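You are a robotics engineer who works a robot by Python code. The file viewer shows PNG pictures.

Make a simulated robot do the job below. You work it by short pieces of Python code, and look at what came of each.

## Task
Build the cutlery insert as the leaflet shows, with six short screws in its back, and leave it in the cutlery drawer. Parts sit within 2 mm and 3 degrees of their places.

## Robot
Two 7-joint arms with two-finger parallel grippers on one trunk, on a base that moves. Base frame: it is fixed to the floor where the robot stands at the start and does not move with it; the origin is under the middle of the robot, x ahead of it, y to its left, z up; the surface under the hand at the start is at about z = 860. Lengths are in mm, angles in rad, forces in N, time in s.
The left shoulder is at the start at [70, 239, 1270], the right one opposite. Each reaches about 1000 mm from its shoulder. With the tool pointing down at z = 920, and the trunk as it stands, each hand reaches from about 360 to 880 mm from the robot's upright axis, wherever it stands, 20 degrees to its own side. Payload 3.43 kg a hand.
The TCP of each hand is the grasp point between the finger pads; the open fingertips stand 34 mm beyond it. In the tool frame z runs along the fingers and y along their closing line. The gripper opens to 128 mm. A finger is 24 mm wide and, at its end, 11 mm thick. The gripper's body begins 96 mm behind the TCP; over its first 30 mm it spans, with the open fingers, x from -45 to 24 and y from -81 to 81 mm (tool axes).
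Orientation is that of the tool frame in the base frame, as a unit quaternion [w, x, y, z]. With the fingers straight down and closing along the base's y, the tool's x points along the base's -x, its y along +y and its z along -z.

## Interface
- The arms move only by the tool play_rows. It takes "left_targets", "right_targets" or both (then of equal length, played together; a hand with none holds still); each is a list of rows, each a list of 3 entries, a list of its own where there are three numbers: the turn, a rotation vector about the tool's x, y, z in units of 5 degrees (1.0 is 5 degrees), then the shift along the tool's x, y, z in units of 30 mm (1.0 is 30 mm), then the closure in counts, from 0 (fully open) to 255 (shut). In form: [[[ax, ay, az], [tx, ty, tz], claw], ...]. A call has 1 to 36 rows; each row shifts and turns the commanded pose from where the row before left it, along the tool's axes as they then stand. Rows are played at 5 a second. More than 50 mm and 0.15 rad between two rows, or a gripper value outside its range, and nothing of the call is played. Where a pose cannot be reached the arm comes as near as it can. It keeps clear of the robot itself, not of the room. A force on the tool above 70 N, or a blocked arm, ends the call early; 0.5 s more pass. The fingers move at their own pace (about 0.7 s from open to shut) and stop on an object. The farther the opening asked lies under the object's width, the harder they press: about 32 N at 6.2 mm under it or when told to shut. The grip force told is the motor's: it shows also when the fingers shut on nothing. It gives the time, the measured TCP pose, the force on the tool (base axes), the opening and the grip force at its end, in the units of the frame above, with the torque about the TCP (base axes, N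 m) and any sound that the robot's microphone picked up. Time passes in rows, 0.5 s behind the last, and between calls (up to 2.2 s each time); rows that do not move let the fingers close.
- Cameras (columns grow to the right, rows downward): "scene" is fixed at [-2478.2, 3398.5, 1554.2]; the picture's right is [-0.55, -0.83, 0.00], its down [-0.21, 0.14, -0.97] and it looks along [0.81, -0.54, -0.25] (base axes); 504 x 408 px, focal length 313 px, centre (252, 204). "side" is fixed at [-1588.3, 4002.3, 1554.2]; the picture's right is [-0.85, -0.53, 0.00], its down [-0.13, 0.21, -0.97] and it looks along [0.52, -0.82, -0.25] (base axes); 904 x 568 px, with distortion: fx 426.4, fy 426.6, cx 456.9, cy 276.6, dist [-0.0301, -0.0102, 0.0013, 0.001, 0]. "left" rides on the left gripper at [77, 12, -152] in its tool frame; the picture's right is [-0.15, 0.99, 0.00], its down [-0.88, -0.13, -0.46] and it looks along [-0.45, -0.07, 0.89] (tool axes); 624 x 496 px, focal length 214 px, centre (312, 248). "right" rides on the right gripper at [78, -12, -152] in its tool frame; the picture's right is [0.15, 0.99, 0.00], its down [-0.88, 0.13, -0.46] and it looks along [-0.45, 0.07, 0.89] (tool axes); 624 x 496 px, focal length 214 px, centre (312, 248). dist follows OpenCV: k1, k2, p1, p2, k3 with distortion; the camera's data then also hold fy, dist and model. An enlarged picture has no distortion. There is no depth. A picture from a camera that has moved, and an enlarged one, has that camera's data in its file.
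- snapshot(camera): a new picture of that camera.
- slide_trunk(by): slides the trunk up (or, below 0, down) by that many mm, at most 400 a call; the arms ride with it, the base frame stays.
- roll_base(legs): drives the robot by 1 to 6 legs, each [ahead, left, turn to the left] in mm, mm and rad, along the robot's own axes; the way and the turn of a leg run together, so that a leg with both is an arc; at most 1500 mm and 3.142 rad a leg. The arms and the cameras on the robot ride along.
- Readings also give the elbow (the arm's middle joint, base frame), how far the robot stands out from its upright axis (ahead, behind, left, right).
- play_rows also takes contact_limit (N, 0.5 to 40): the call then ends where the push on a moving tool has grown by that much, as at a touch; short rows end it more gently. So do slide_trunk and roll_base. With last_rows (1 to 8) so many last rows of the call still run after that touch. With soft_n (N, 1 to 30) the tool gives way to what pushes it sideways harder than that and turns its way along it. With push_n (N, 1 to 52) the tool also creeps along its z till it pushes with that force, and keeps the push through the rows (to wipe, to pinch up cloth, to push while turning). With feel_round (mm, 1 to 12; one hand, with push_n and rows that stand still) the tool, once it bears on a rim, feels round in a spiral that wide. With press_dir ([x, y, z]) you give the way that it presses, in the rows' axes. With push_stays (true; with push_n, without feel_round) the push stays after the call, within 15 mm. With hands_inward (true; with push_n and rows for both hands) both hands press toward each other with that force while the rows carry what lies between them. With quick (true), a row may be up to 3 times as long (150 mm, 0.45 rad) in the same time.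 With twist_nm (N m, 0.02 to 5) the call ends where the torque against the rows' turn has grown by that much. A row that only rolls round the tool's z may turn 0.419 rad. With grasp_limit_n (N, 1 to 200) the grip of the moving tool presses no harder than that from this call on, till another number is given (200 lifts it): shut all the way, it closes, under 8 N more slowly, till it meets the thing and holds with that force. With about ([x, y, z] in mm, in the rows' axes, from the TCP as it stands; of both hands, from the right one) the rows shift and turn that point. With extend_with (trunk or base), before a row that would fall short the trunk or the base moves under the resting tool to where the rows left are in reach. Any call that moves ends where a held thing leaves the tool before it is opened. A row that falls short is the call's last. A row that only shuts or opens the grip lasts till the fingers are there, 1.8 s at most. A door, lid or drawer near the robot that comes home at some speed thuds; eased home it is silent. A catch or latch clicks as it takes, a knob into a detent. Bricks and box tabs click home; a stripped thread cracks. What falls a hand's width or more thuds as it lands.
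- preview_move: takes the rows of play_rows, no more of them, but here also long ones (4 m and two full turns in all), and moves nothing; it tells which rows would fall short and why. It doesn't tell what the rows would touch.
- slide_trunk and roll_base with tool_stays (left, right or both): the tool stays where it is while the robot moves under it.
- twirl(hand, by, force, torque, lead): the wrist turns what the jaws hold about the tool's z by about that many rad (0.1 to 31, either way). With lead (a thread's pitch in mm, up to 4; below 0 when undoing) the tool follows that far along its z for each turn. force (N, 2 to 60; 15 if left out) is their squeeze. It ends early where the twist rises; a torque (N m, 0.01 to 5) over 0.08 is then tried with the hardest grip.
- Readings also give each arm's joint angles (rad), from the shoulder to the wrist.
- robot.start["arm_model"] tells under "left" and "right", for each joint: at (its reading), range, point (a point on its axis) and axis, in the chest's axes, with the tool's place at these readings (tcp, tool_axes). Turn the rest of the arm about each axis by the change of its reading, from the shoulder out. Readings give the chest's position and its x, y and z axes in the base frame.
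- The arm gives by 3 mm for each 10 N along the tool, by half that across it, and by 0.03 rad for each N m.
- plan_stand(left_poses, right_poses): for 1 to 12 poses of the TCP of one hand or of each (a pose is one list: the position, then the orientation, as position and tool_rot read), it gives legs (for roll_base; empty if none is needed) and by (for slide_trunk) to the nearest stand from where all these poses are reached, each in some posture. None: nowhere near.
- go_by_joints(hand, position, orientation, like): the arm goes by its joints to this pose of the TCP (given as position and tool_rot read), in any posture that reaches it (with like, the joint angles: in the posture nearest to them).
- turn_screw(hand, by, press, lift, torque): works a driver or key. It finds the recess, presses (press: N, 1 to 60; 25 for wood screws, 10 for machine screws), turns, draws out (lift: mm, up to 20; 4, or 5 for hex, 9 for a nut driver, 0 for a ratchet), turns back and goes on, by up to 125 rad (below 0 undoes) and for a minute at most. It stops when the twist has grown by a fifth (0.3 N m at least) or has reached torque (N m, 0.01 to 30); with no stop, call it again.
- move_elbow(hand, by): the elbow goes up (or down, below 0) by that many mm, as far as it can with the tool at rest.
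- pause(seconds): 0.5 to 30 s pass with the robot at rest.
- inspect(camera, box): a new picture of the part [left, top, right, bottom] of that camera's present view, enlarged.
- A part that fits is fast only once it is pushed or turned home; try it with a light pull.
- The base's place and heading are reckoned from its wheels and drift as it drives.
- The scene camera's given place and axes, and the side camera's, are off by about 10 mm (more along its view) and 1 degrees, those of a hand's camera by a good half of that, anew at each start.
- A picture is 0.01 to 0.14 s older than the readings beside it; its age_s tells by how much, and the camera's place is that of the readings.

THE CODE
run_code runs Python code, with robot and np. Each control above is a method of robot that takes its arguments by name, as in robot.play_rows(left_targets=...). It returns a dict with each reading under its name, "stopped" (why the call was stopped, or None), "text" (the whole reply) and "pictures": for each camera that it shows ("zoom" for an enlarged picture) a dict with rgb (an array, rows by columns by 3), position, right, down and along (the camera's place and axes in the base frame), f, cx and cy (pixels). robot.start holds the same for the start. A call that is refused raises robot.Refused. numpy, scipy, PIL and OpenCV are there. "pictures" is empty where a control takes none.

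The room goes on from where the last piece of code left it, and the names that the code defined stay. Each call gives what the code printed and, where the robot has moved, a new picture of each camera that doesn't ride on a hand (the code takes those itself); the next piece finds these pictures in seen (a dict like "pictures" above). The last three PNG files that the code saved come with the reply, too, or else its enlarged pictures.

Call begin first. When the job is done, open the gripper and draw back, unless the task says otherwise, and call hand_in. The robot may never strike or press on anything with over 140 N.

Request:
begin()

```text
The code runs in /workdir/runs/start0.
t: 0.0
left_position: [488.7, 353.6, 1126.1]
left_tool_rot: [0.0, -0.001, 1.0, 0.001]
left_force: [-0.2, 0.0, -0.3]
left_wrist_torque: [-0.02, 0.01, -0.01]
left_width: 128.0
left_gripper_force: 0.1
left_joint angles: [-0.625, 2.21, 0.595, 2.117, 1.953, -1.208, 0.852]
left_elbow: [248.6, 569.8, 1474.1]
right_position: [516.2, -77.0, 1174.6]
right_tool_rot: [0.0, 0.0, 1.0, -0.001]
right_force: [0.1, -0.1, 0.8]
right_wrist_torque: [0.01, -0.03, 0.0]
right_width: 127.9
right_gripper_force: 0.1
right_joint angles: [2.135, 0.447, -1.899, 1.944, -1.117, 1.342, -1.78]
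right_elbow: [412.8, -397.6, 1472.6]
trunk travel left (down, up): [-750.0, 190.0]
robot x, y, heading: [-1.3, 0.9, 0.004]
stands out: [563.0, 299.0, 662.0, 470.0]
chest position: [3.9, 1.8, 1270.8]
chest axes: [[1.0, 0.0, -0.0037], [0.0, 1.0, -0.001], [0.0037, 0.001, 1.0]]
at 0 s; pictures: scene, side
```

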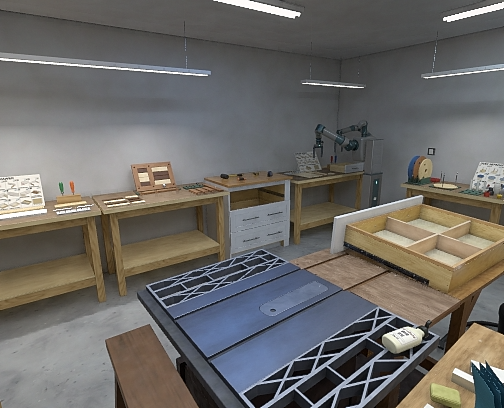

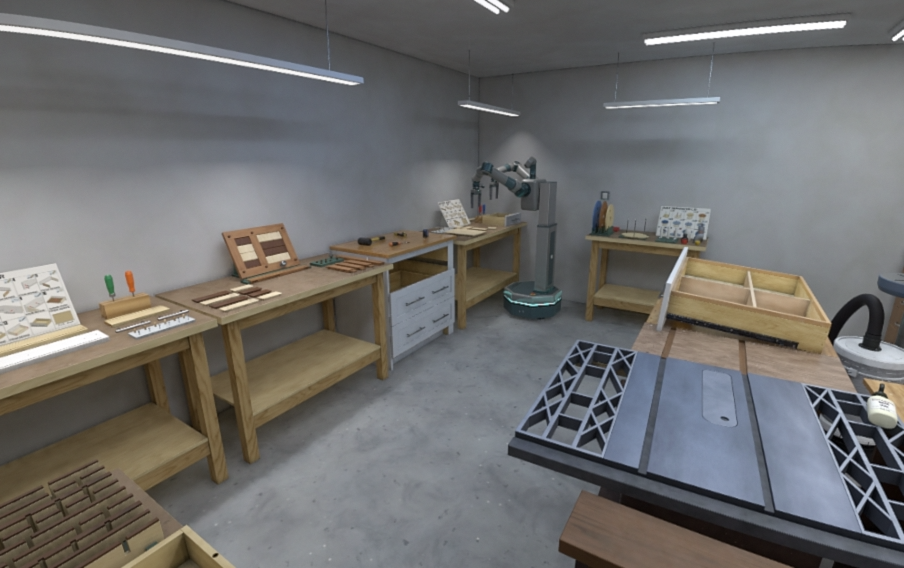

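```python
from PIL import Image
import numpy as np, json
print({k:v for k,v in robot.start.items() if k not in('pictures','text')})
def save(p,name):
    Image.fromarray(np.asarray(p['rgb']).astype(np.uint8)).save(name)
L=robot.snapshot(camera='left'); print(L['text'])
R=robot.snapshot(camera='right')
save(L['pictures']['left'],'l.png'); save(R['pictures']['right'],'r.png')
z=robot.inspect(camera='side',box=[420,150,570,260]); save(z['pictures']['zoom'],'z.png')
print({k:v for k,v in z['pictures']['zoom'].items() if k!='rgb'}, z['pictures']['zoom']['rgb'].shape)
```

```text
{'stopped': None, 't': 0.0, 'left_position': [488.7, 353.6, 1126.1], 'left_tool_rot': [0.0, -0.001, 1.0, 0.001], 'left_force': [-0.2, 0.0, -0.3], 'left_wrist_torque': [-0.02, 0.01, -0.01], 'left_width': 128.0, 'left_gripper_force': 0.1, 'left_joint angles': [-0.625, 2.21, 0.595, 2.117, 1.953, -1.208, 0.852], 'left_elbow': [248.6, 569.8, 1474.1], 'right_position': [516.2, -77.0, 1174.6], 'right_tool_rot': [0.0, 0.0, 1.0, -0.001], 'right_force': [0.1, -0.1, 0.8], 'right_wrist_torque': [0.01, -0.03, 0.0], 'right_width': 127.9, 'right_gripper_force': 0.1, 'right_joint angles': [2.135, 0.447, -1.899, 1.944, -1.117, 1.342, -1.78], 'right_elbow': [412.8, -397.6, 1472.6], 'trunk travel left (down, up)': [-750.0, 190.0], 'robot x, y, heading': [-1.3, 0.9, 0.004], 'stands out': [563.0, 299.0, 662.0, 470.0], 'chest position': [3.9, 1.8, 1270.8], 'chest axes': [[1.0, 0.0, -0.0037], [0.0, 1.0, -0.001], [0.0037, 0.001, 1.0]], 'arm_model': {'left': {'at': [-0.62535, 2.20959, 0.59533, 2.11691, 1.95233, -1.20742, 0.8519], 'range': [[-1.15192, 2.96706], [-0.40143, 2.56563], [-2.56563, 2.56563], [0.03491, 2.51327], [-2.86234, 2.86234], [-2.00713, 2.00713], [-3.00197, 3.00197]], 'point': [[65.3, 162.0, 0.8], [65.3, 238.2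, 0.8], [110.0, 341.3, 63.2], [244.7, 571.0, 205.0], [336.9, 512.0, 178.7], [478.5, 351.3, 98.1], [478.9, 351.3, 43.1]], 'axis': [[0.0, -1.0, -0.001], [0.8129, 0.0006, -0.5825], [-0.3473, -0.8023, -0.4855], [0.0686, 0.4946, -0.8664], [-0.6188, 0.7023, 0.3519], [-0.7518, -0.6593, -0.0062], [-0.0072, -0.0013, 1.0]], 'slides': [False, False, False, False, False, False, False], 'tcp': [480.2, 351.6, -137.9], 'tool_axes': [[-1.0, -0.0011, -0.0072], [-0.0011, 1.0, 0.0012], [0.0072, 0.0013, -1.0]]}, 'right': {'at': [2.13524, 0.4468, -1.89874, 1.94412, -1.11684, 1.34268, -1.78111], 'range': [[-1.15192, 2.96706], [-0.40143, 2.56563], [-2.56563, 2.56563], [0.03491, 2.51327], [-2.86234, 2.86234], [-2.00713, 2.00713], [-3.00197, 3.00197]], 'point': [[65.3, -164.6, 0.4], [65.3, -240.7, 0.4], [163.1, -296.3, 62.7], [407.9, -398.1, 206.4], [459.3, -298.5, 196.4], [506.2, -80.4, 145.1], [506.6, -80.3, 90.1]], 'axis': [[0.0, -1.0, -0.001], [0.538, 0.0008, -0.843], [0.7602, -0.4325, 0.4847], [-0.392, 0.2896, 0.8732], [0.205, 0.9528, -0.2239], [-0.9779, 0.209, -0.0061], [0.0064, 0.001, -1.0]], 'slides': [False, False, False, False, False, False, False], 'tcp': [507.7, -80.2, -90.9], 'tool_axes': [[-1.0, 0.0003, -0.0064], [0.0003, 1.0, 0.001], [0.0064, 0.001, -1.0]]}}}
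taken
{'position': array([-1588.3,  4002.3,  1554.2]), 'right': array([-0.8451, -0.5346,  0.    ]), 'down': array([-0.1318,  0.2084, -0.9691]), 'along': array([ 0.5181, -0.819 , -0.2466]), 'f': 2197.5, 'cx': 254.7, 'cy': 656.2, 'age_s': 0.062} (571, 904, 3)
at 0 s; pictures: l.png, r.png, z.png
```

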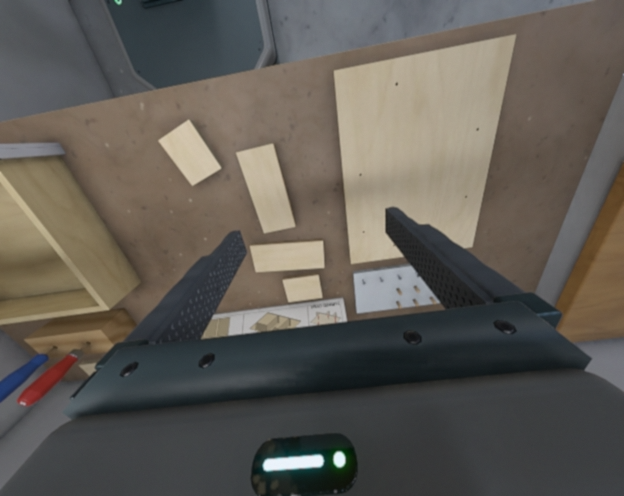

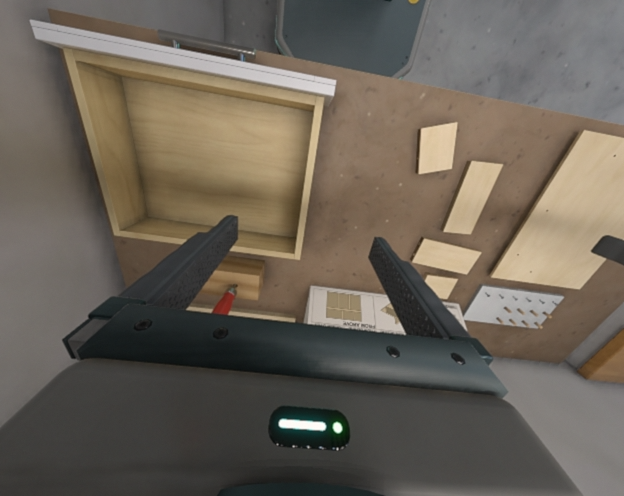

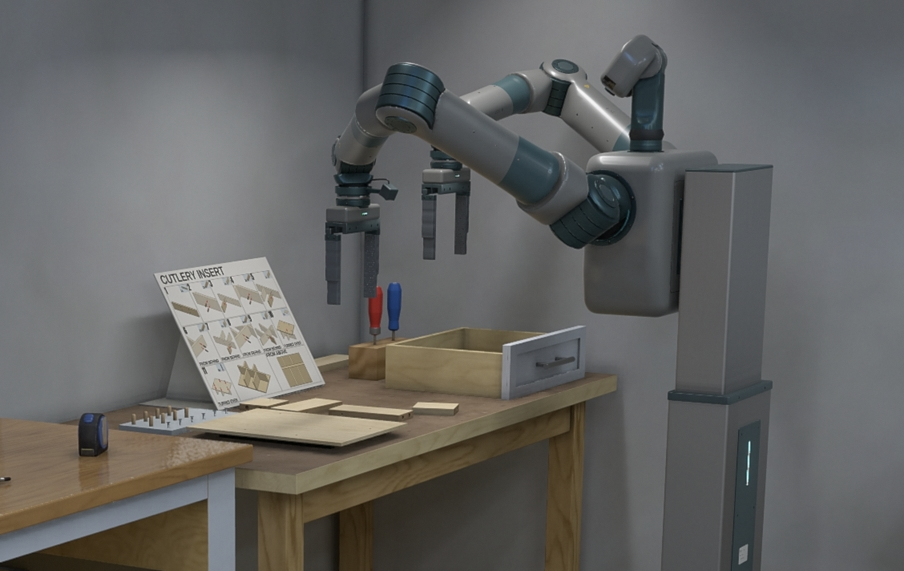

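```python
import cv2
from scipy.spatial.transform import Rotation as Rot
def q2R(q): return Rot.from_quat([q[1],q[2],q[3],q[0]]).as_matrix()
def R2q(R):
    q=Rot.from_matrix(R).as_quat(); return [float(q[3]),float(q[0]),float(q[1]),float(q[2])]
print({k:v for k,v in L.items() if k not in('pictures',)})
print({k:v for k,v in L['pictures']['left'].items() if k!='rgb'})
print({k:v for k,v in R['pictures']['right'].items() if k!='rgb'})
z=robot.inspect(camera='side',box=[435,190,485,235]); save(z['pictures']['zoom'],'z.png')
z=robot.inspect(camera='scene',box=[285,140,365,190]); save(z['pictures']['zoom'],'z2.png')
z=robot.inspect(camera='left',box=[330,240,460,330]); save(z['pictures']['zoom'],'z3.png')
```

```text
{'stopped': None, 'text': 'taken', 'taken': ''}
{'position': array([ 411.5,  364.9, 1280.9]), 'right': array([ 1.450e-01,  9.895e-01, -8.000e-04]), 'down': array([ 0.8809, -0.1286,  0.4554]), 'along': array([ 0.4505, -0.0667, -0.8903]), 'f': 214.0, 'cx': 312.0, 'cy': 248.0, 'age_s': 0.022}
{'position': array([ 438.7,  -90.8, 1327.7]), 'right': array([-0.1447,  0.9895, -0.002 ]), 'down': array([0.8806, 0.1297, 0.4558]), 'along': array([ 0.4513,  0.0642, -0.8901]), 'f': 214.0, 'cx': 312.0, 'cy': 248.0, 'age_s': 0.043}
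at 0 s; pictures: z.png, z2.png, z3.png
```

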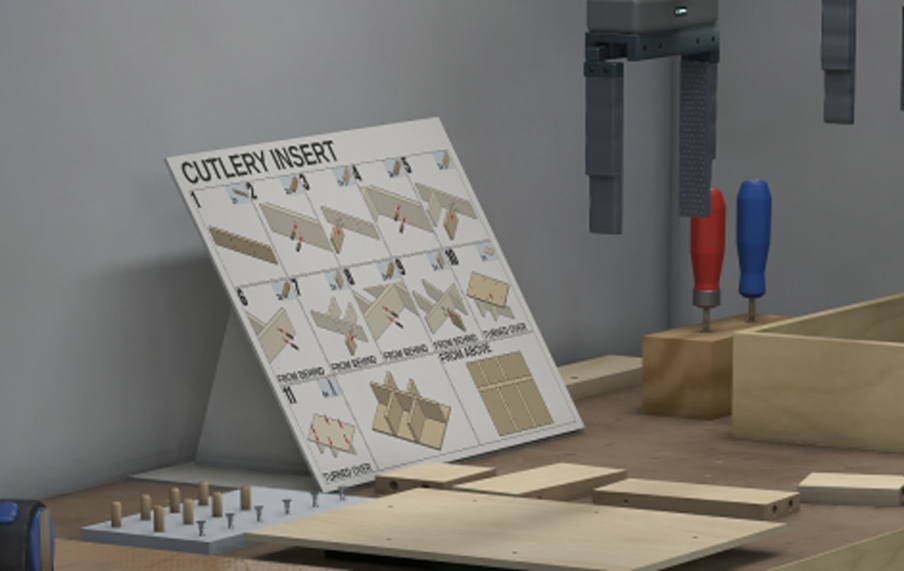

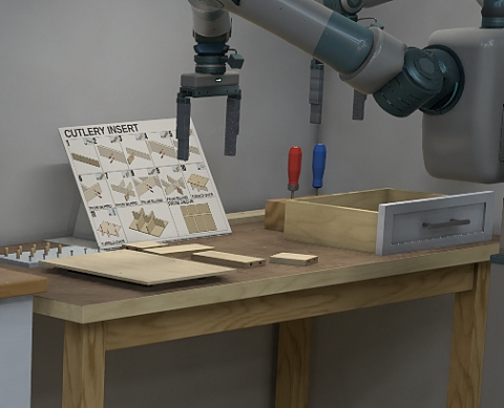

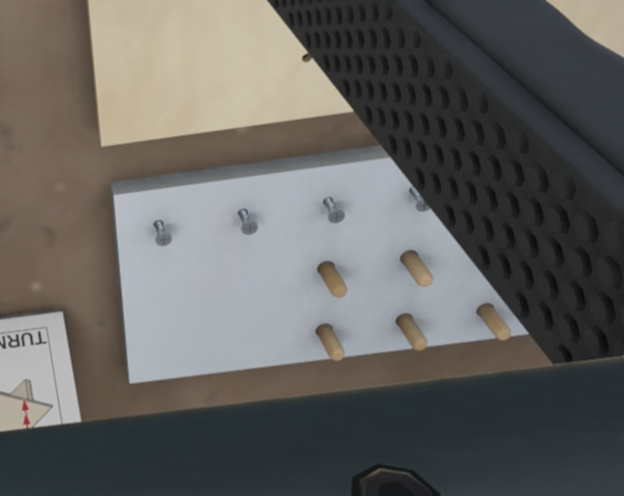

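```python
import time
S=dict(robot.start)
CL={'left':0,'right':0}
def upd(r):
    global S
    if 'left_position' in r: S=r
    return r
def pose(h): return np.array(S[h+'_position'],float), q2R(S[h+'_tool_rot'])
def cnt(w): return float(np.clip(255*(1-w/128.),0,255))
def brief(r,h=None):
    hs=[h] if h else ['left','right']
    s='t=%.1f stop=%s'%(r['t'],r['stopped'])
    for k in hs:
        Rm=q2R(r[k+'_tool_rot'])
        s+='\n %s p=%s z=%s y=%s F=%s T=%s w=%s g=%s'%(k,r[k+'_position'],np.round(Rm[:,2],3),np.round(Rm[:,1],3),r[k+'_force'],r[k+'_wrist_torque'],r[k+'_width'],r[k+'_gripper_force'])
    extra={k:v for k,v in r.items() if not(k.startswith('left_') or k.startswith('right_')) and k not in('t','stopped','text','pictures','trunk travel left (down, up)','robot x, y, heading','stands out','chest position','chest axes')}
    if extra: s+='\n extra '+str(extra)
    print(s)
def mkrows(p0,R0,p1,R1,claw,step=40,astep=0.12,n=None):
    p0=np.array(p0,float);p1=np.array(p1,float)
    w=Rot.from_matrix(R0.T@R1).as_rotvec()
    if n is None: n=int(max(1,np.ceil(np.linalg.norm(p1-p0)/step),np.ceil(np.linalg.norm(w)/astep)))
    rows=[];Rk=R0.copy()
    for k in range(n):
        t=Rk.T@((p1-p0)/n)
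        rows.append([list(map(float,w/n/np.radians(5))),list(map(float,t/30)),claw])
        Rk=Rk@Rot.from_rotvec(w/n).as_matrix()
    return rows
def play(h,rows,**kw):
    r=None
    for i in range(0,len(rows),36):
        r=upd(robot.play_rows(**{h+'_targets':rows[i:i+36]},**kw))
        if r['stopped']: break
    CL[h]=rows[-1][2]
    return r
def prev(h,p,Rm=None):
    p0,R0=pose(h)
    if Rm is None: Rm=R0
    rows=mkrows(p0,R0,p,Rm,CL[h],step=45,astep=0.14)
    if len(rows)>36: rows=mkrows(p0,R0,p,Rm,CL[h],n=36)
    return robot.preview_move(**{h+'_targets':rows})['text']
def move(h,p=None,Rm=None,claw=None,step=40,astep=0.12,fix=0,quiet=False,**kw):
    p0,R0=pose(h)
    if p is None: p=p0
    if Rm is None: Rm=R0
    if claw is None: claw=CL[h]
    r=play(h,mkrows(p0,R0,p,Rm,claw,step,astep),**kw)
    for i in range(fix):
        if r['stopped']: break
        p0,R0=pose(h)
        e=np.linalg.norm(p0-p); ea=np.linalg.norm(Rot.from_matrix(R0.T@Rm).as_rotvec())
        if e<0.3 and ea<0.003: break
        r=play(h,mkrows(p0,R0,p,Rm,claw,step,astep),**kw)
    if not quiet: brief(r,h)
    return r
def rel(h,d,claw=None,step=40,quiet=False,n=None,**kw):
    p0,R0=pose(h)
    if claw is None: claw=CL[h]
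    r=play(h,mkrows(p0,R0,p0+np.array(d,float),R0,claw,step,n=n),**kw)
    if not quiet: brief(r,h)
    return r
def grip(h,w,n=1,quiet=False,**kw):
    r=play(h,[[[0,0,0],[0,0,0],cnt(w)]]*n,**kw)
    if not quiet: brief(r,h)
    return r
def Rzy(z,y):
    z=np.array(z,float);z/=np.linalg.norm(z);y=np.array(y,float);y=y-z*(y@z);y/=np.linalg.norm(y)
    return np.column_stack([np.cross(y,z),y,z])
def Rdown(yaw_deg=0):
    a=np.radians(yaw_deg); return Rzy([0,0,-1],[-np.sin(a),np.cos(a),0])
def ray(p,u,v):
    d=np.array(p['along'])+np.array(p['right'])*(u-p['cx'])/p['f']+np.array(p['down'])*(v-p['cy'])/p['f']
    return np.array(p['position'],float),d/np.linalg.norm(d)
def onz(p,u,v,z):
    o,d=ray(p,u,v); return o+d*(z-o[2])/d[2]
def proj(p,X):
    d=np.array(X,float)-p['position']; a=d@p['along']
    return np.array([p['cx']+p['f']*(d@p['right'])/a,p['cy']+p['f']*(d@p['down'])/a]).T
def snap(c,name=None):
    p=robot.snapshot(camera=c)['pictures'][c]
    if name: save(p,name)
    return p
def zoom(c,box,name=None):
    p=robot.inspect(camera=c,box=[int(round(b)) for b in box])['pictures']['zoom']
    if name: save(p,name)
    return p
np.set_printoptions(precision=2,suppress=True,linewidth=150)
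pl=L['pictures']['left'];pr=R['pictures']['right']
for n,(u,v) in dict(lf1=(312,286),lf2=(460,302),d1=(332,95),d2=(300,258),d3=(112,236),holder=(262,262)).items(): print(n,onz(pr,u,v,860))
for n,(u,v) in dict(lf2=(343,298),b1=(334,71),b2=(515,35),b3=(473,247),b4=(351,264),tray=(353,273),e1=(0,122),e2=(590,2)).items(): print(n,onz(pl,u,v,860))
```

```text
lf1 [789.93 -40.38 860.  ]
lf2 [784.1  379.78 860.  ]
d1 [364.94 -66.21 860.  ]
d2 [708.2  -82.85 860.  ]
d3 [ 713.63 -534.98  860.  ]
holder [ 733.91 -177.02  860.  ]
lf2 [775.12 389.91 860.  ]
b1 [324.07 411.87 860.  ]
b2 [321.1  677.97 860.  ]
b3 [673.3  684.61 860.  ]
b4 [678.27 416.02 860.  ]
tray [703.67 419.12 860.  ]
e1 [ 309.82 -156.51  860.  ]
e2 [300.31 771.44 860.  ]
at 0 s; pictures: none, as the robot has not moved
```

```python
Rt=Rzy([0.85,0,-0.52],[0,1,0])
print(prev('left',[680,190,1130],Rt))
r=move('left',[680,190,1130],Rt)
p=snap('left'); Image.fromarray(p['rgb'][::-1,::-1]).save('l.png')
```

```text
every row is in reach
t=3.5 stop=None
 left p=[678.7, 190.4, 1134.1] z=[ 0.85 -0.   -0.53] y=[ 0.  1. -0.] F=[0.5, -0.6, 0.1] T=[-0.01, 0.0, -0.01] w=128.0 g=0.0
 extra {"left joints allow a turn about the tool's z of": [5.061, -1.047]}
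at 3 s; pictures: scene, side, l.png
```

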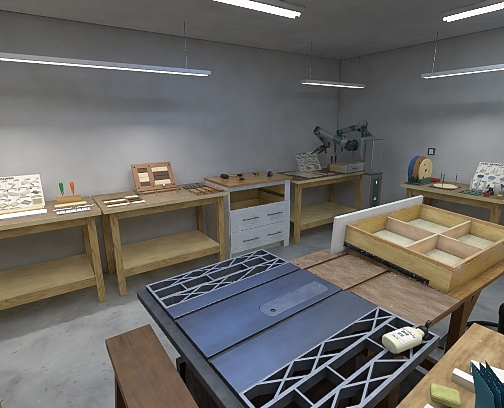

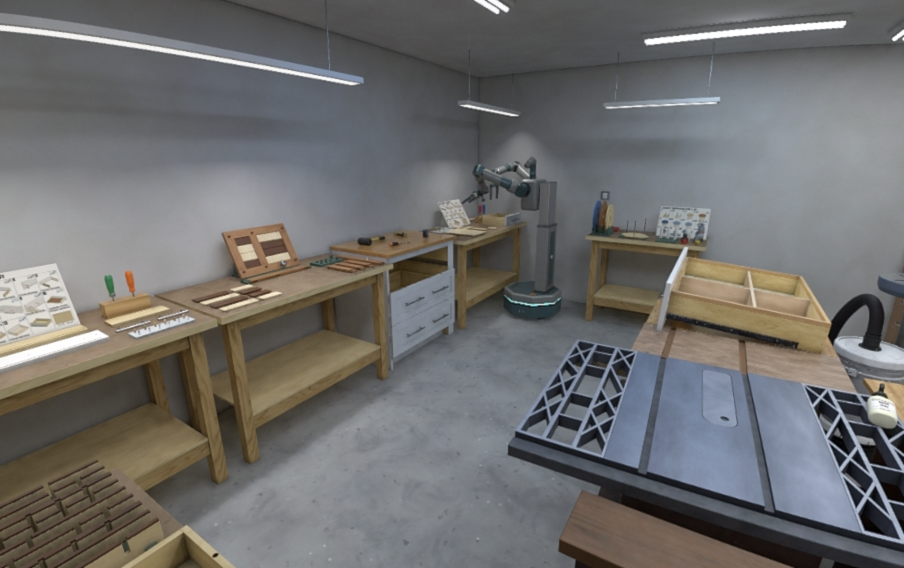

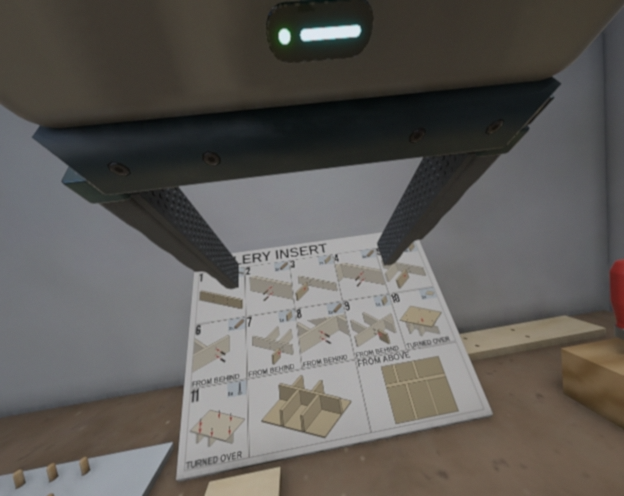

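```python
Rt=Rzy([0.9,0,-0.42],[0,1,0])
r=move('left',[730,180,1190],Rt)
p=snap('left'); Image.fromarray(p['rgb'][::-1,::-1]).save('l.png')
```

```text
t=4.5 stop=None
 left p=[731.0, 180.4, 1187.7] z=[ 0.91  0.   -0.42] y=[0. 1. 0.] F=[0.1, 0.5, 0.3] T=[0.0, -0.01, -0.01] w=128.0 g=0.1
 extra {"left joints allow a turn about the tool's z of": [4.887, -1.222]}
at 4 s; pictures: scene, side, l.png
```

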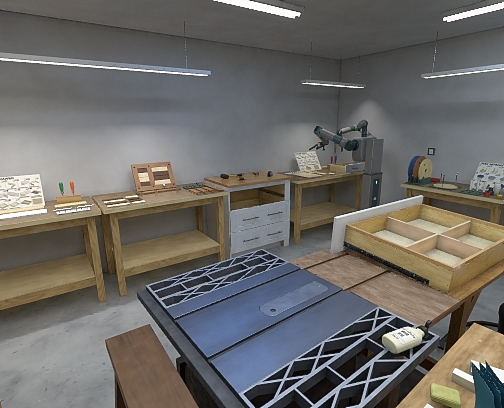

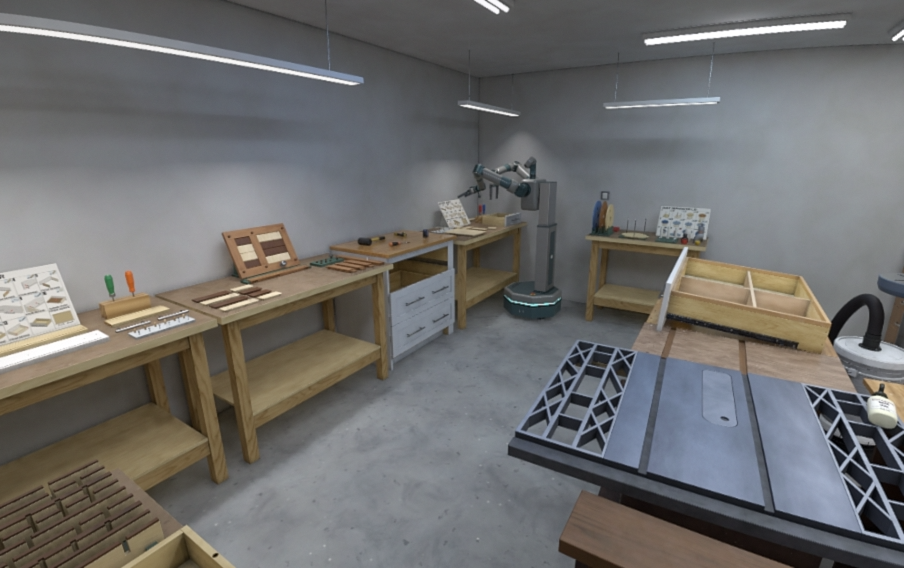

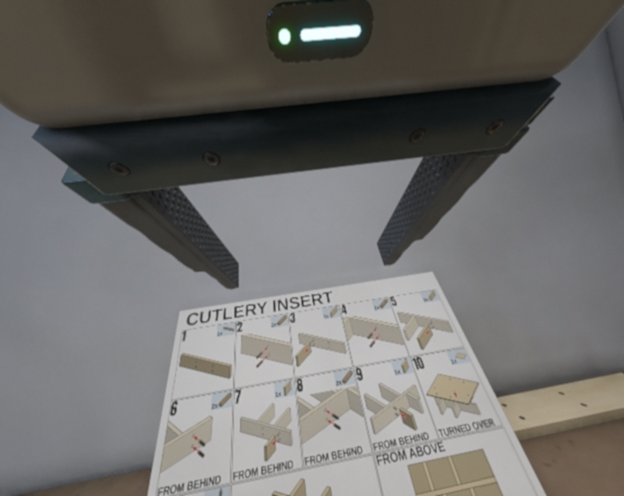

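```python
def zf(c,box,name):
    l,t,r_,b=box
    z=zoom(c,[624-r_,496-b,624-l,496-t]); Image.fromarray(z['rgb'][::-1,::-1]).save(name); return z
zf('left',[168,310,292,405],'a.png');zf('left',[280,295,400,390],'b.png');zf('left',[360,280,470,370],'c.png');
```

```text
at 4 s; pictures: a.png, b.png, c.png
```

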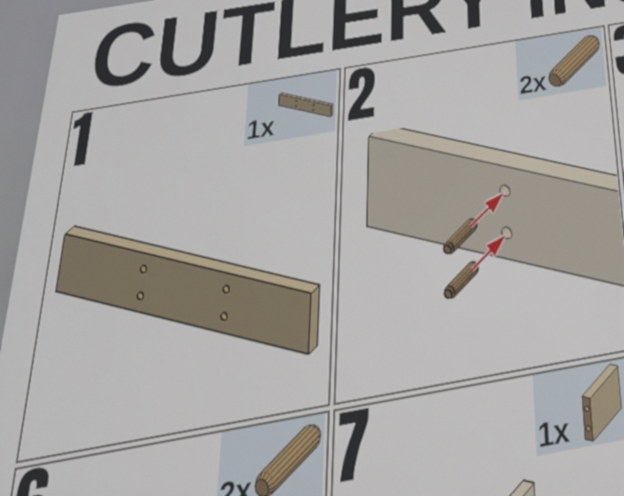

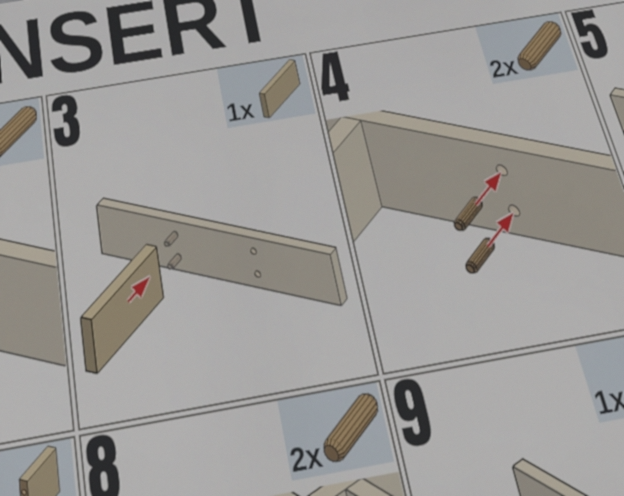

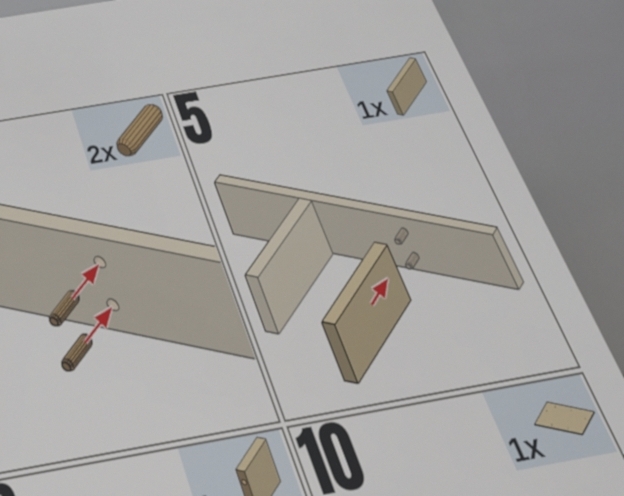

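```python
zf('left',[155,385,300,496],'a.png');zf('left',[290,360,430,470],'b.png');zf('left',[370,345,500,450],'c.png');
```

```text
at 4 s; pictures: a.png, b.png, c.png
```

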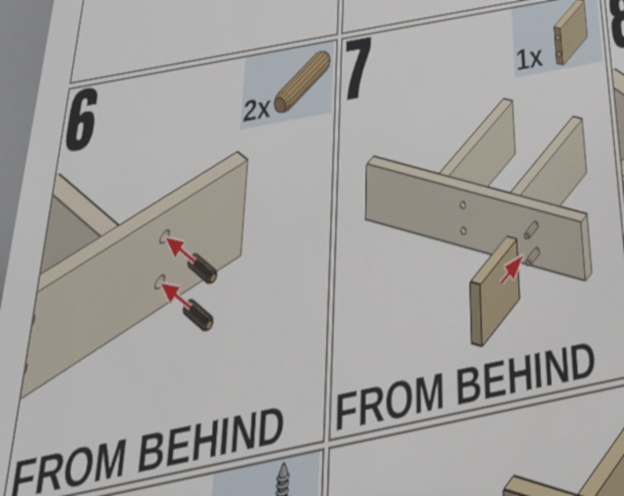

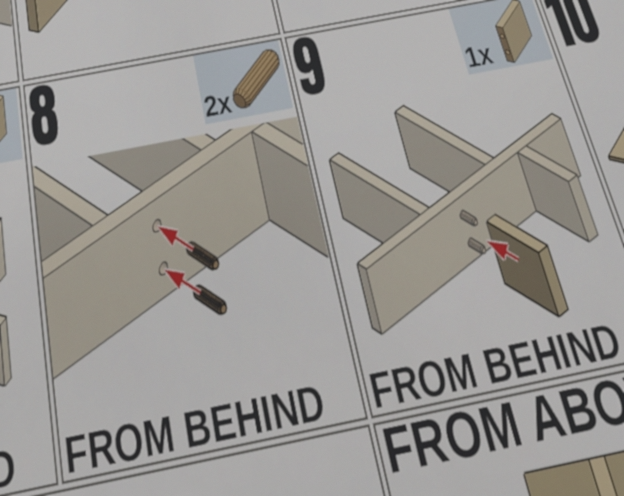

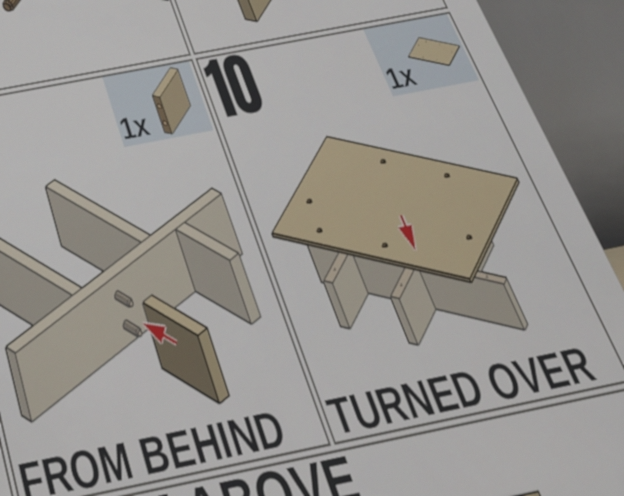

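```python
Rt=Rzy([0.8,0,-0.6],[0,1,0])
r=move('left',[740,180,1080],Rt)
p=snap('left'); Image.fromarray(p['rgb'][::-1,::-1]).save('l.png')
```

```text
t=5.8 stop=None
 left p=[736.4, 181.7, 1105.3] z=[ 0.83 -0.   -0.56] y=[0. 1. 0.] F=[0.3, 0.2, 0.1] T=[0.01, -0.02, 0.01] w=128.0 g=0.0
 extra {'left hand out of reach, approached as far as the arm can': 'row 3 (row 3: joint 1, 2 at its end (1 is at the shoulder); short by 25.0 mm and 0.052 rad)', "left joints allow a turn about the tool's z of": [4.887, -1.047]}
at 6 s; pictures: scene, side, l.png
```

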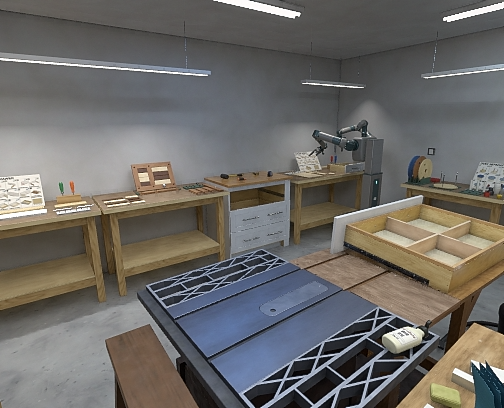

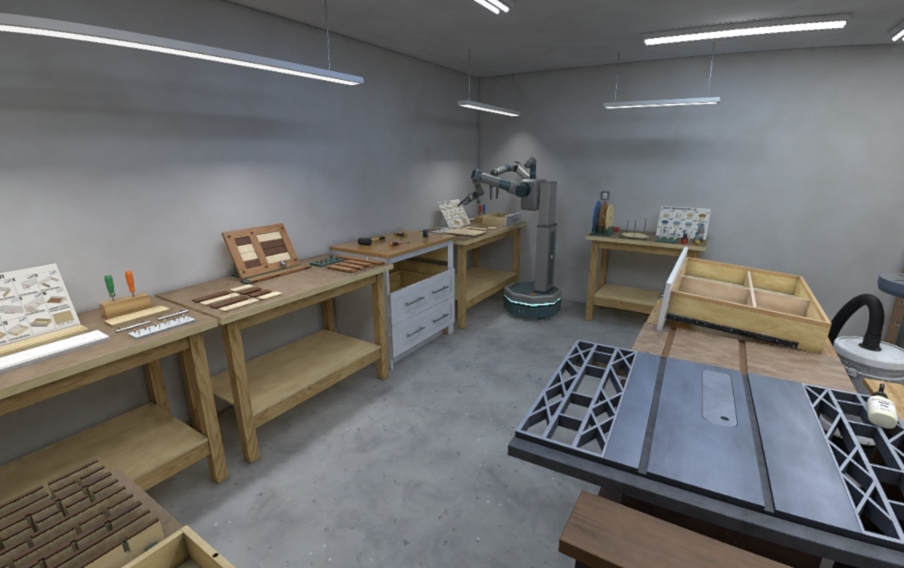

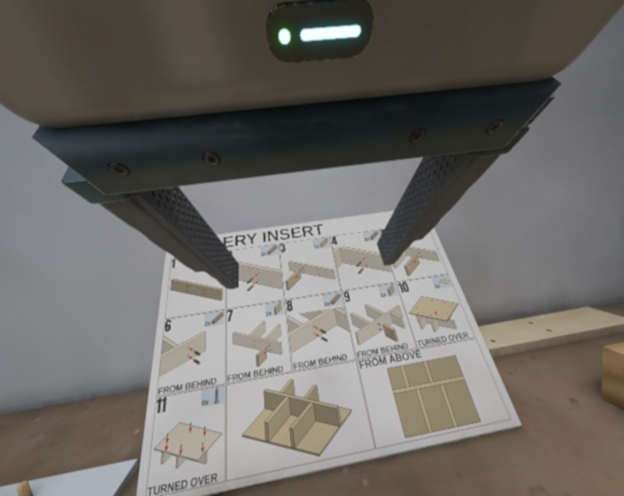

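```python
zf('left',[135,385,255,496],'a.png');zf('left',[232,365,365,470],'b.png');zf('left',[365,340,500,445],'c.png');
print(S['left_joint angles'],S['left_elbow'])
```

```text
[-1.152, 2.559, 0.902, 2.018, 0.579, -1.058, 1.892] [414.5, 452.7, 1399.5]
at 6 s; pictures: a.png, b.png, c.png
```

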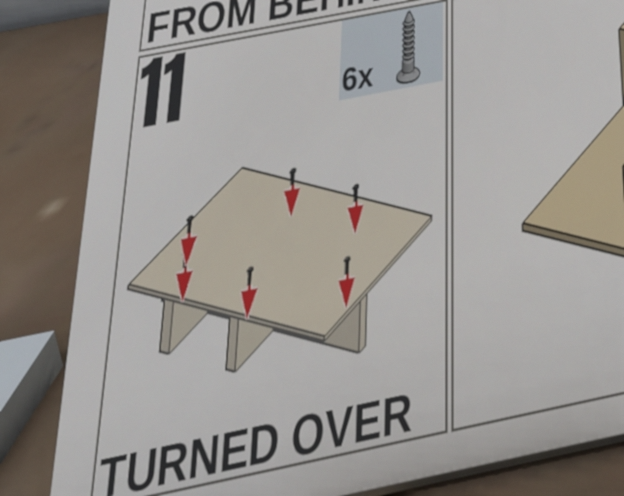

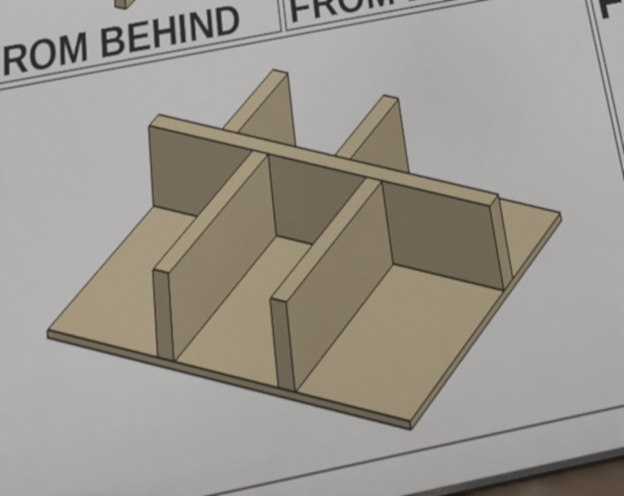

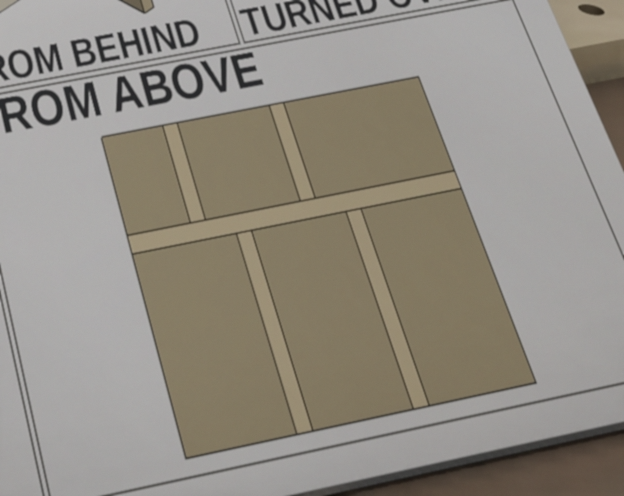

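```python
src=np.float32([[102,137],[418,76.5],[536,382.5],[185.5,458]])
H=cv2.getPerspectiveTransform(src,np.float32([[0,0],[1,0],[1,1],[0,1]]))
pts=np.float32([[163,125.5],[177,123],[270,105],[284,102],[127.5,236],[132.5,254],[297,434],[313,431],[413,409],[429,406]])
print(np.round(cv2.perspectiveTransform(pts[None],H)[0],4).tolist())
r=move('left',[600,400,1130],Rdown(0))
print(S['left_joint angles'],S['left_elbow'])
Rt=Rzy([0.5,0,-0.85],[0,1,0])
print(prev('right',[760,-120,1170],Rt))
```

```text
[[0.18940000236034393, 0.0006000000284984708], [0.2329999953508377, 0.0012000000569969416], [0.5259000062942505, 0.0006000000284984708], [0.5705999732017517, -0.0005000000237487257], [-0.000699999975040555, 0.3327000141143799], [0.00019999999494757503, 0.39089998602867126], [0.3127000033855438, 1.0], [0.35760000348091125, 1.0011999607086182], [0.6432999968528748, 1.0], [0.6888999938964844, 1.0011999607086182]]
t=8.2 stop=None
 left p=[601.4, 398.6, 1130.1] z=[-0.   -0.01 -1.  ] y=[ 0.    1.   -0.01] F=[-0.5, 0.5, 0.8] T=[0.0, 0.0, 0.01] w=128.0 g=0.1
 extra {"left joints allow a turn about the tool's z of": [3.665, -2.618]}
[-0.845, 2.274, 0.73, 1.695, 2.005, -1.295, 0.572] [305.5, 551.5, 1448.3]
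every row is in reach
at 8 s; pictures: scene, side
```

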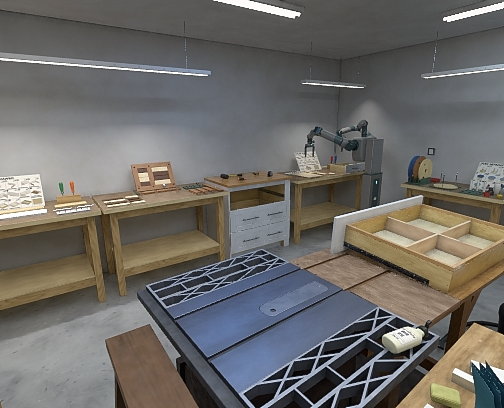

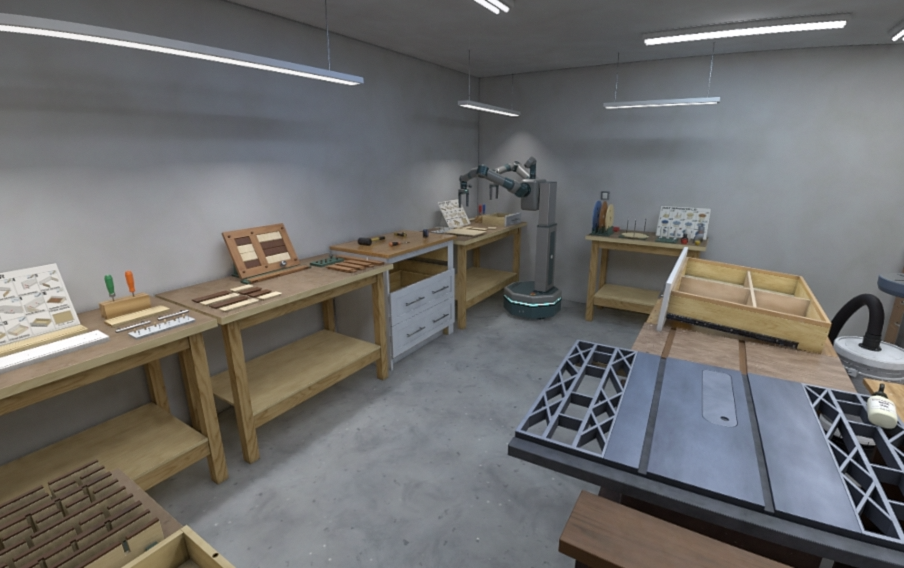

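```python
r=move('right',[800,-200,1190],Rt)
p=snap('right','r.png'); PR1=p
p=snap('left','l.png'); PL1=p
print(S['right_joint angles'])
```

```text
t=11.2 stop=None
 right p=[797.7, -195.5, 1189.3] z=[ 0.51 -0.   -0.86] y=[-0.    1.   -0.01] F=[-0.2, 0.3, -0.4] T=[0.0, 0.0, 0.02] w=127.9 g=0.0
 extra {"right joints allow a turn about the tool's z of": [5.061, -0.698]}
[2.025, 0.517, -1.998, 1.461, -1.597, 1.1, -2.178]
at 11 s; pictures: scene, side, r.png, l.png
```

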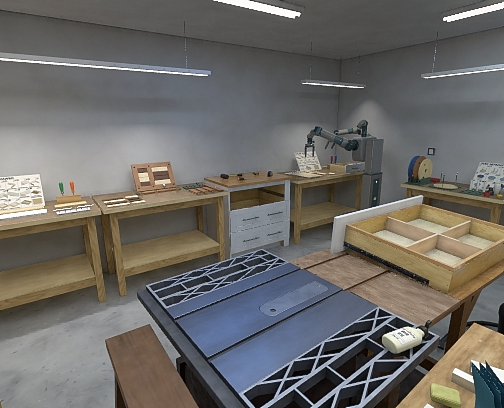

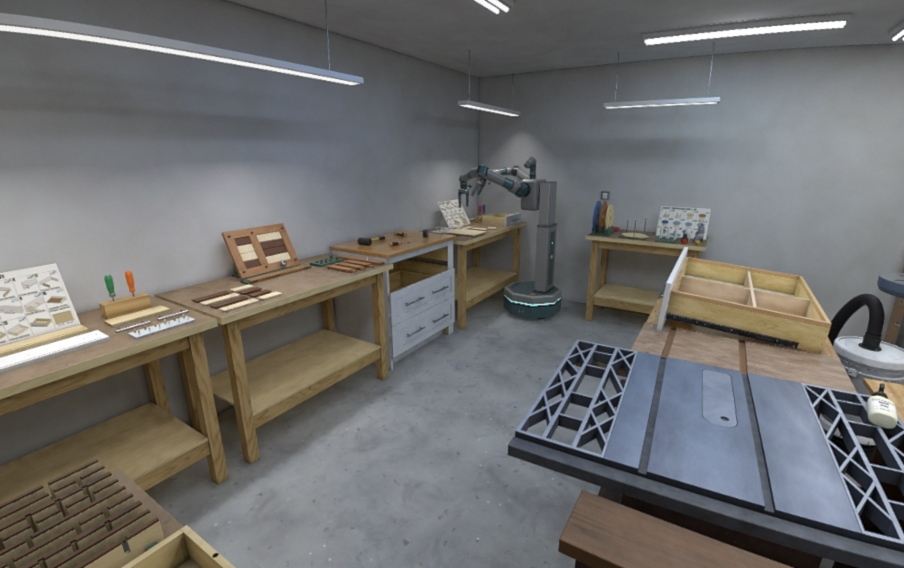

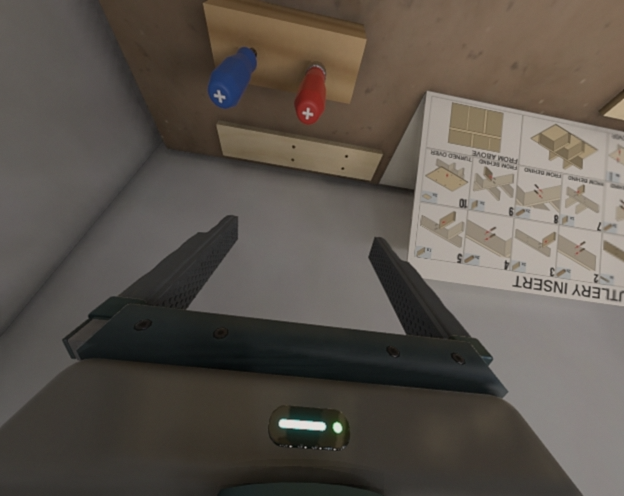

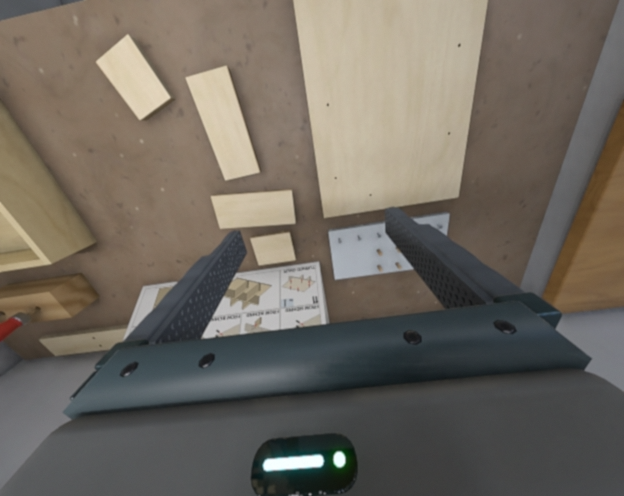

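```python
z1=zoom('right',[205,90,395,200],'a.png'); z2=zoom('right',[195,20,345,135],'b.png'); z3=zoom('left',[320,200,460,290],'c.png')
def ortho(p,x0,x1,y0,y1,z,s=2.0):
    # image: up = +x, left = +y
    xs=np.arange(x1,x0,-1/s); ys=np.arange(y1,y0,-1/s)
    X,Y=np.meshgrid(xs,ys,indexing='ij')
    d=np.stack([X,Y,np.full_like(X,z)],-1)-p['position']
    a=d@p['along']
    u=(p['cx']+p['f']*(d@p['right'])/a).astype(np.float32); v=(p['cy']+p['f']*(d@p['down'])/a).astype(np.float32)
    return cv2.remap(np.ascontiguousarray(p['rgb']),u-0.5,v-0.5,cv2.INTER_CUBIC)
for n,(u,v) in dict(a=(217,122),b=(384,153),c=(371,181),d=(223,155)).items(): print(n,onz(PR1,u,v,876))
for n,(u,v) in dict(wall=(165,148),w2=(400,188)).items(): print(n,onz(PR1,u,v,860))
```

```text
a [ 891.99 -393.12  876.  ]
b [896.87 -62.4  876.  ]
c [968.62 -62.88 876.  ]
d [ 963.08 -397.34  876.  ]
wall [ 981.55 -534.59  860.  ]
w2 [987.75  18.42 860.  ]
at 11 s; pictures: a.png, b.png, c.png
```

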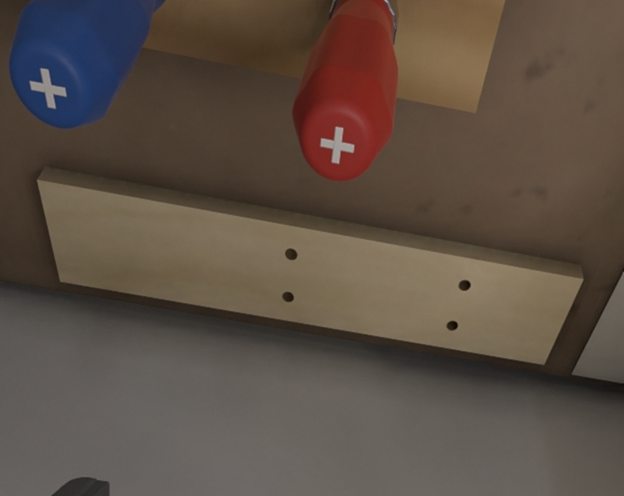

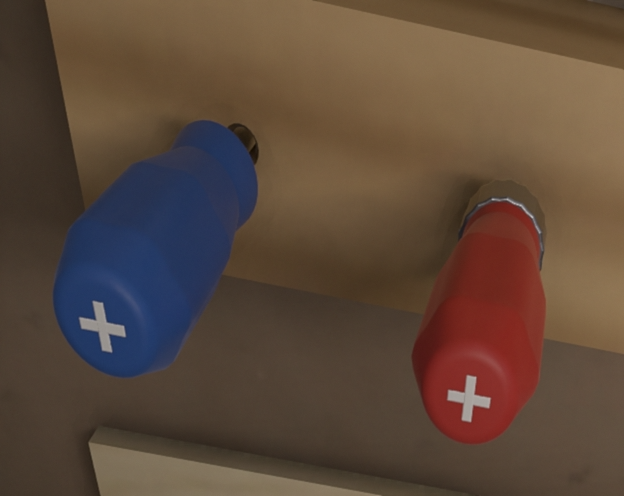

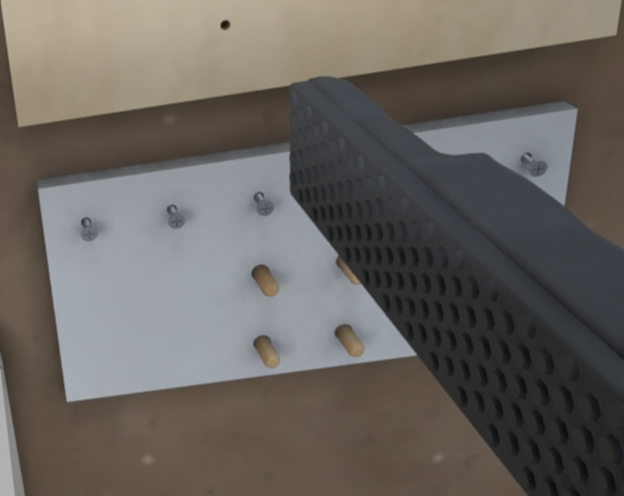

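```python
from scipy.optimize import least_squares
AM=robot.start['arm_model']
def fk_chest(h,q):
    m=AM[h]; T=np.eye(4); pts=[]
    for i in range(7):
        a=np.array(m['axis'][i]);a=a/np.linalg.norm(a);p=np.array(m['point'][i])
        pts.append(T[:3,:3]@p+T[:3,3])
        Rj=Rot.from_rotvec(a*(q[i]-m['at'][i])).as_matrix()
        Tj=np.eye(4);Tj[:3,:3]=Rj;Tj[:3,3]=p-Rj@p
        T=T@Tj
    return T[:3,:3]@np.array(m['tcp'])+T[:3,3], T[:3,:3]@np.array(m['tool_axes']).T, np.array(pts)
def chest(): return np.array(S['chest position']),np.array(S['chest axes']).T
def fk(h,q,ch=None):
    c,C=ch or chest(); p,Rm,pts=fk_chest(h,q)
    return C@p+c,C@Rm,pts@C.T+c
for h in ['left','right']:
    p,Rm,pts=fk(h,S[h+'_joint angles']); print(p,S[h+'_position'],np.round(Rm-pose(h)[1],3),pts)
def ik(h,p,Rm,q0=None,ch=None,w=0.5):
    rng=np.array(AM[h]['range']); 
    if q0 is None: q0=S[h+'_joint angles']
    q0=np.clip(np.array(q0,float),rng[:,0]+0.02,rng[:,1]-0.02)
    def f(q):
        a,B,_=fk(h,q,ch); return np.r_[a-p,300*Rot.from_matrix(B.T@Rm).as_rotvec(),w*(q-q0)]
    s=least_squares(f,q0,bounds=(rng[:,0]+0.01,rng[:,1]-0.01),max_nfev=60)
    return s.x,np.linalg.norm(s.fun[:3]),np.linalg.norm(s.fun[3:6])/300
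def iks(h,p,Rm,n=12,ch=None,seed=0):
    rng=np.array(AM[h]['range']); g=np.random.default_rng(seed); out=[]
    for i in range(n):
        q,e,ea=ik(h,p,Rm,g.uniform(rng[:,0],rng[:,1]),ch,0.05)
        if e<1 and ea<0.01: out.append((np.min(np.minimum(q-rng[:,0],rng[:,1]-q)),q,fk(h,q,ch)[2][3]))
    out.sort(key=lambda t:-t[0]); return out
t0=time.time()
for o in iks('left',[550,200,950],Rdown(0),16): print(np.round(o[0],2),o[1],o[2])
print(time.time()-t0)
z=zoom('side',[470,240,590,340],'a.png'); z=zoom('scene',[310,165,400,245],'b.png')
```

```text
[ 597.61  397.24 1132.77] [600.5, 398.8, 1130.0] [[-0. -0.  0.]
 [-0.  0.  0.]
 [-0. -0. -0.]] [[  71.5   162.5  1269.9 ]
 [  71.49  238.7  1269.85]
 [ 133.65  336.7  1325.11]
 [ 307.16  551.33 1446.95]
 [ 413.43  517.87 1430.84]
 [ 598.35  398.19 1368.77]
 [ 598.2   397.9  1313.77]]
[ 794.08 -199.01 1192.55] [797.7, -195.5, 1189.3] [[ 0.  0.  0.]
 [ 0.  0.  0.]
 [-0.  0.  0.]] [[  71.5  -164.1  1269.73]
 [  71.51 -240.2  1269.78]
 [ 172.04 -303.75 1318.69]
 [ 425.44 -426.12 1427.12]
 [ 520.65 -366.17 1425.81]
 [ 673.53 -198.52 1395.45]
 [ 701.68 -198.6  1348.19]]
0.46 [ 1.36  0.74 -1.52  1.96  1.39 -1.55  1.21] [ 402.37  503.9  1200.1 ]
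0.35 [ 1.24  0.73 -1.35  1.96 -1.8   1.66 -1.95] [ 395.92  500.13 1164.63]
0.27 [ 1.15  0.71 -1.23  1.96 -1.85  1.74 -1.97] [ 390.97  494.57 1138.95]
0.24 [ 1.12  0.7  -1.19  1.96  1.28 -1.77  1.16] [ 388.94  491.84 1129.09]
0.01 [ 0.91  0.6  -0.87  1.96 -2.    2.   -2.07] [ 374.13  459.37 1059.19]
0.01 [ 0.91  0.6  -0.87  1.96  1.14 -2.    1.07] [ 374.09  459.54 1059.31]
3.9609014987945557
at 11 s; pictures: a.png, b.png
```

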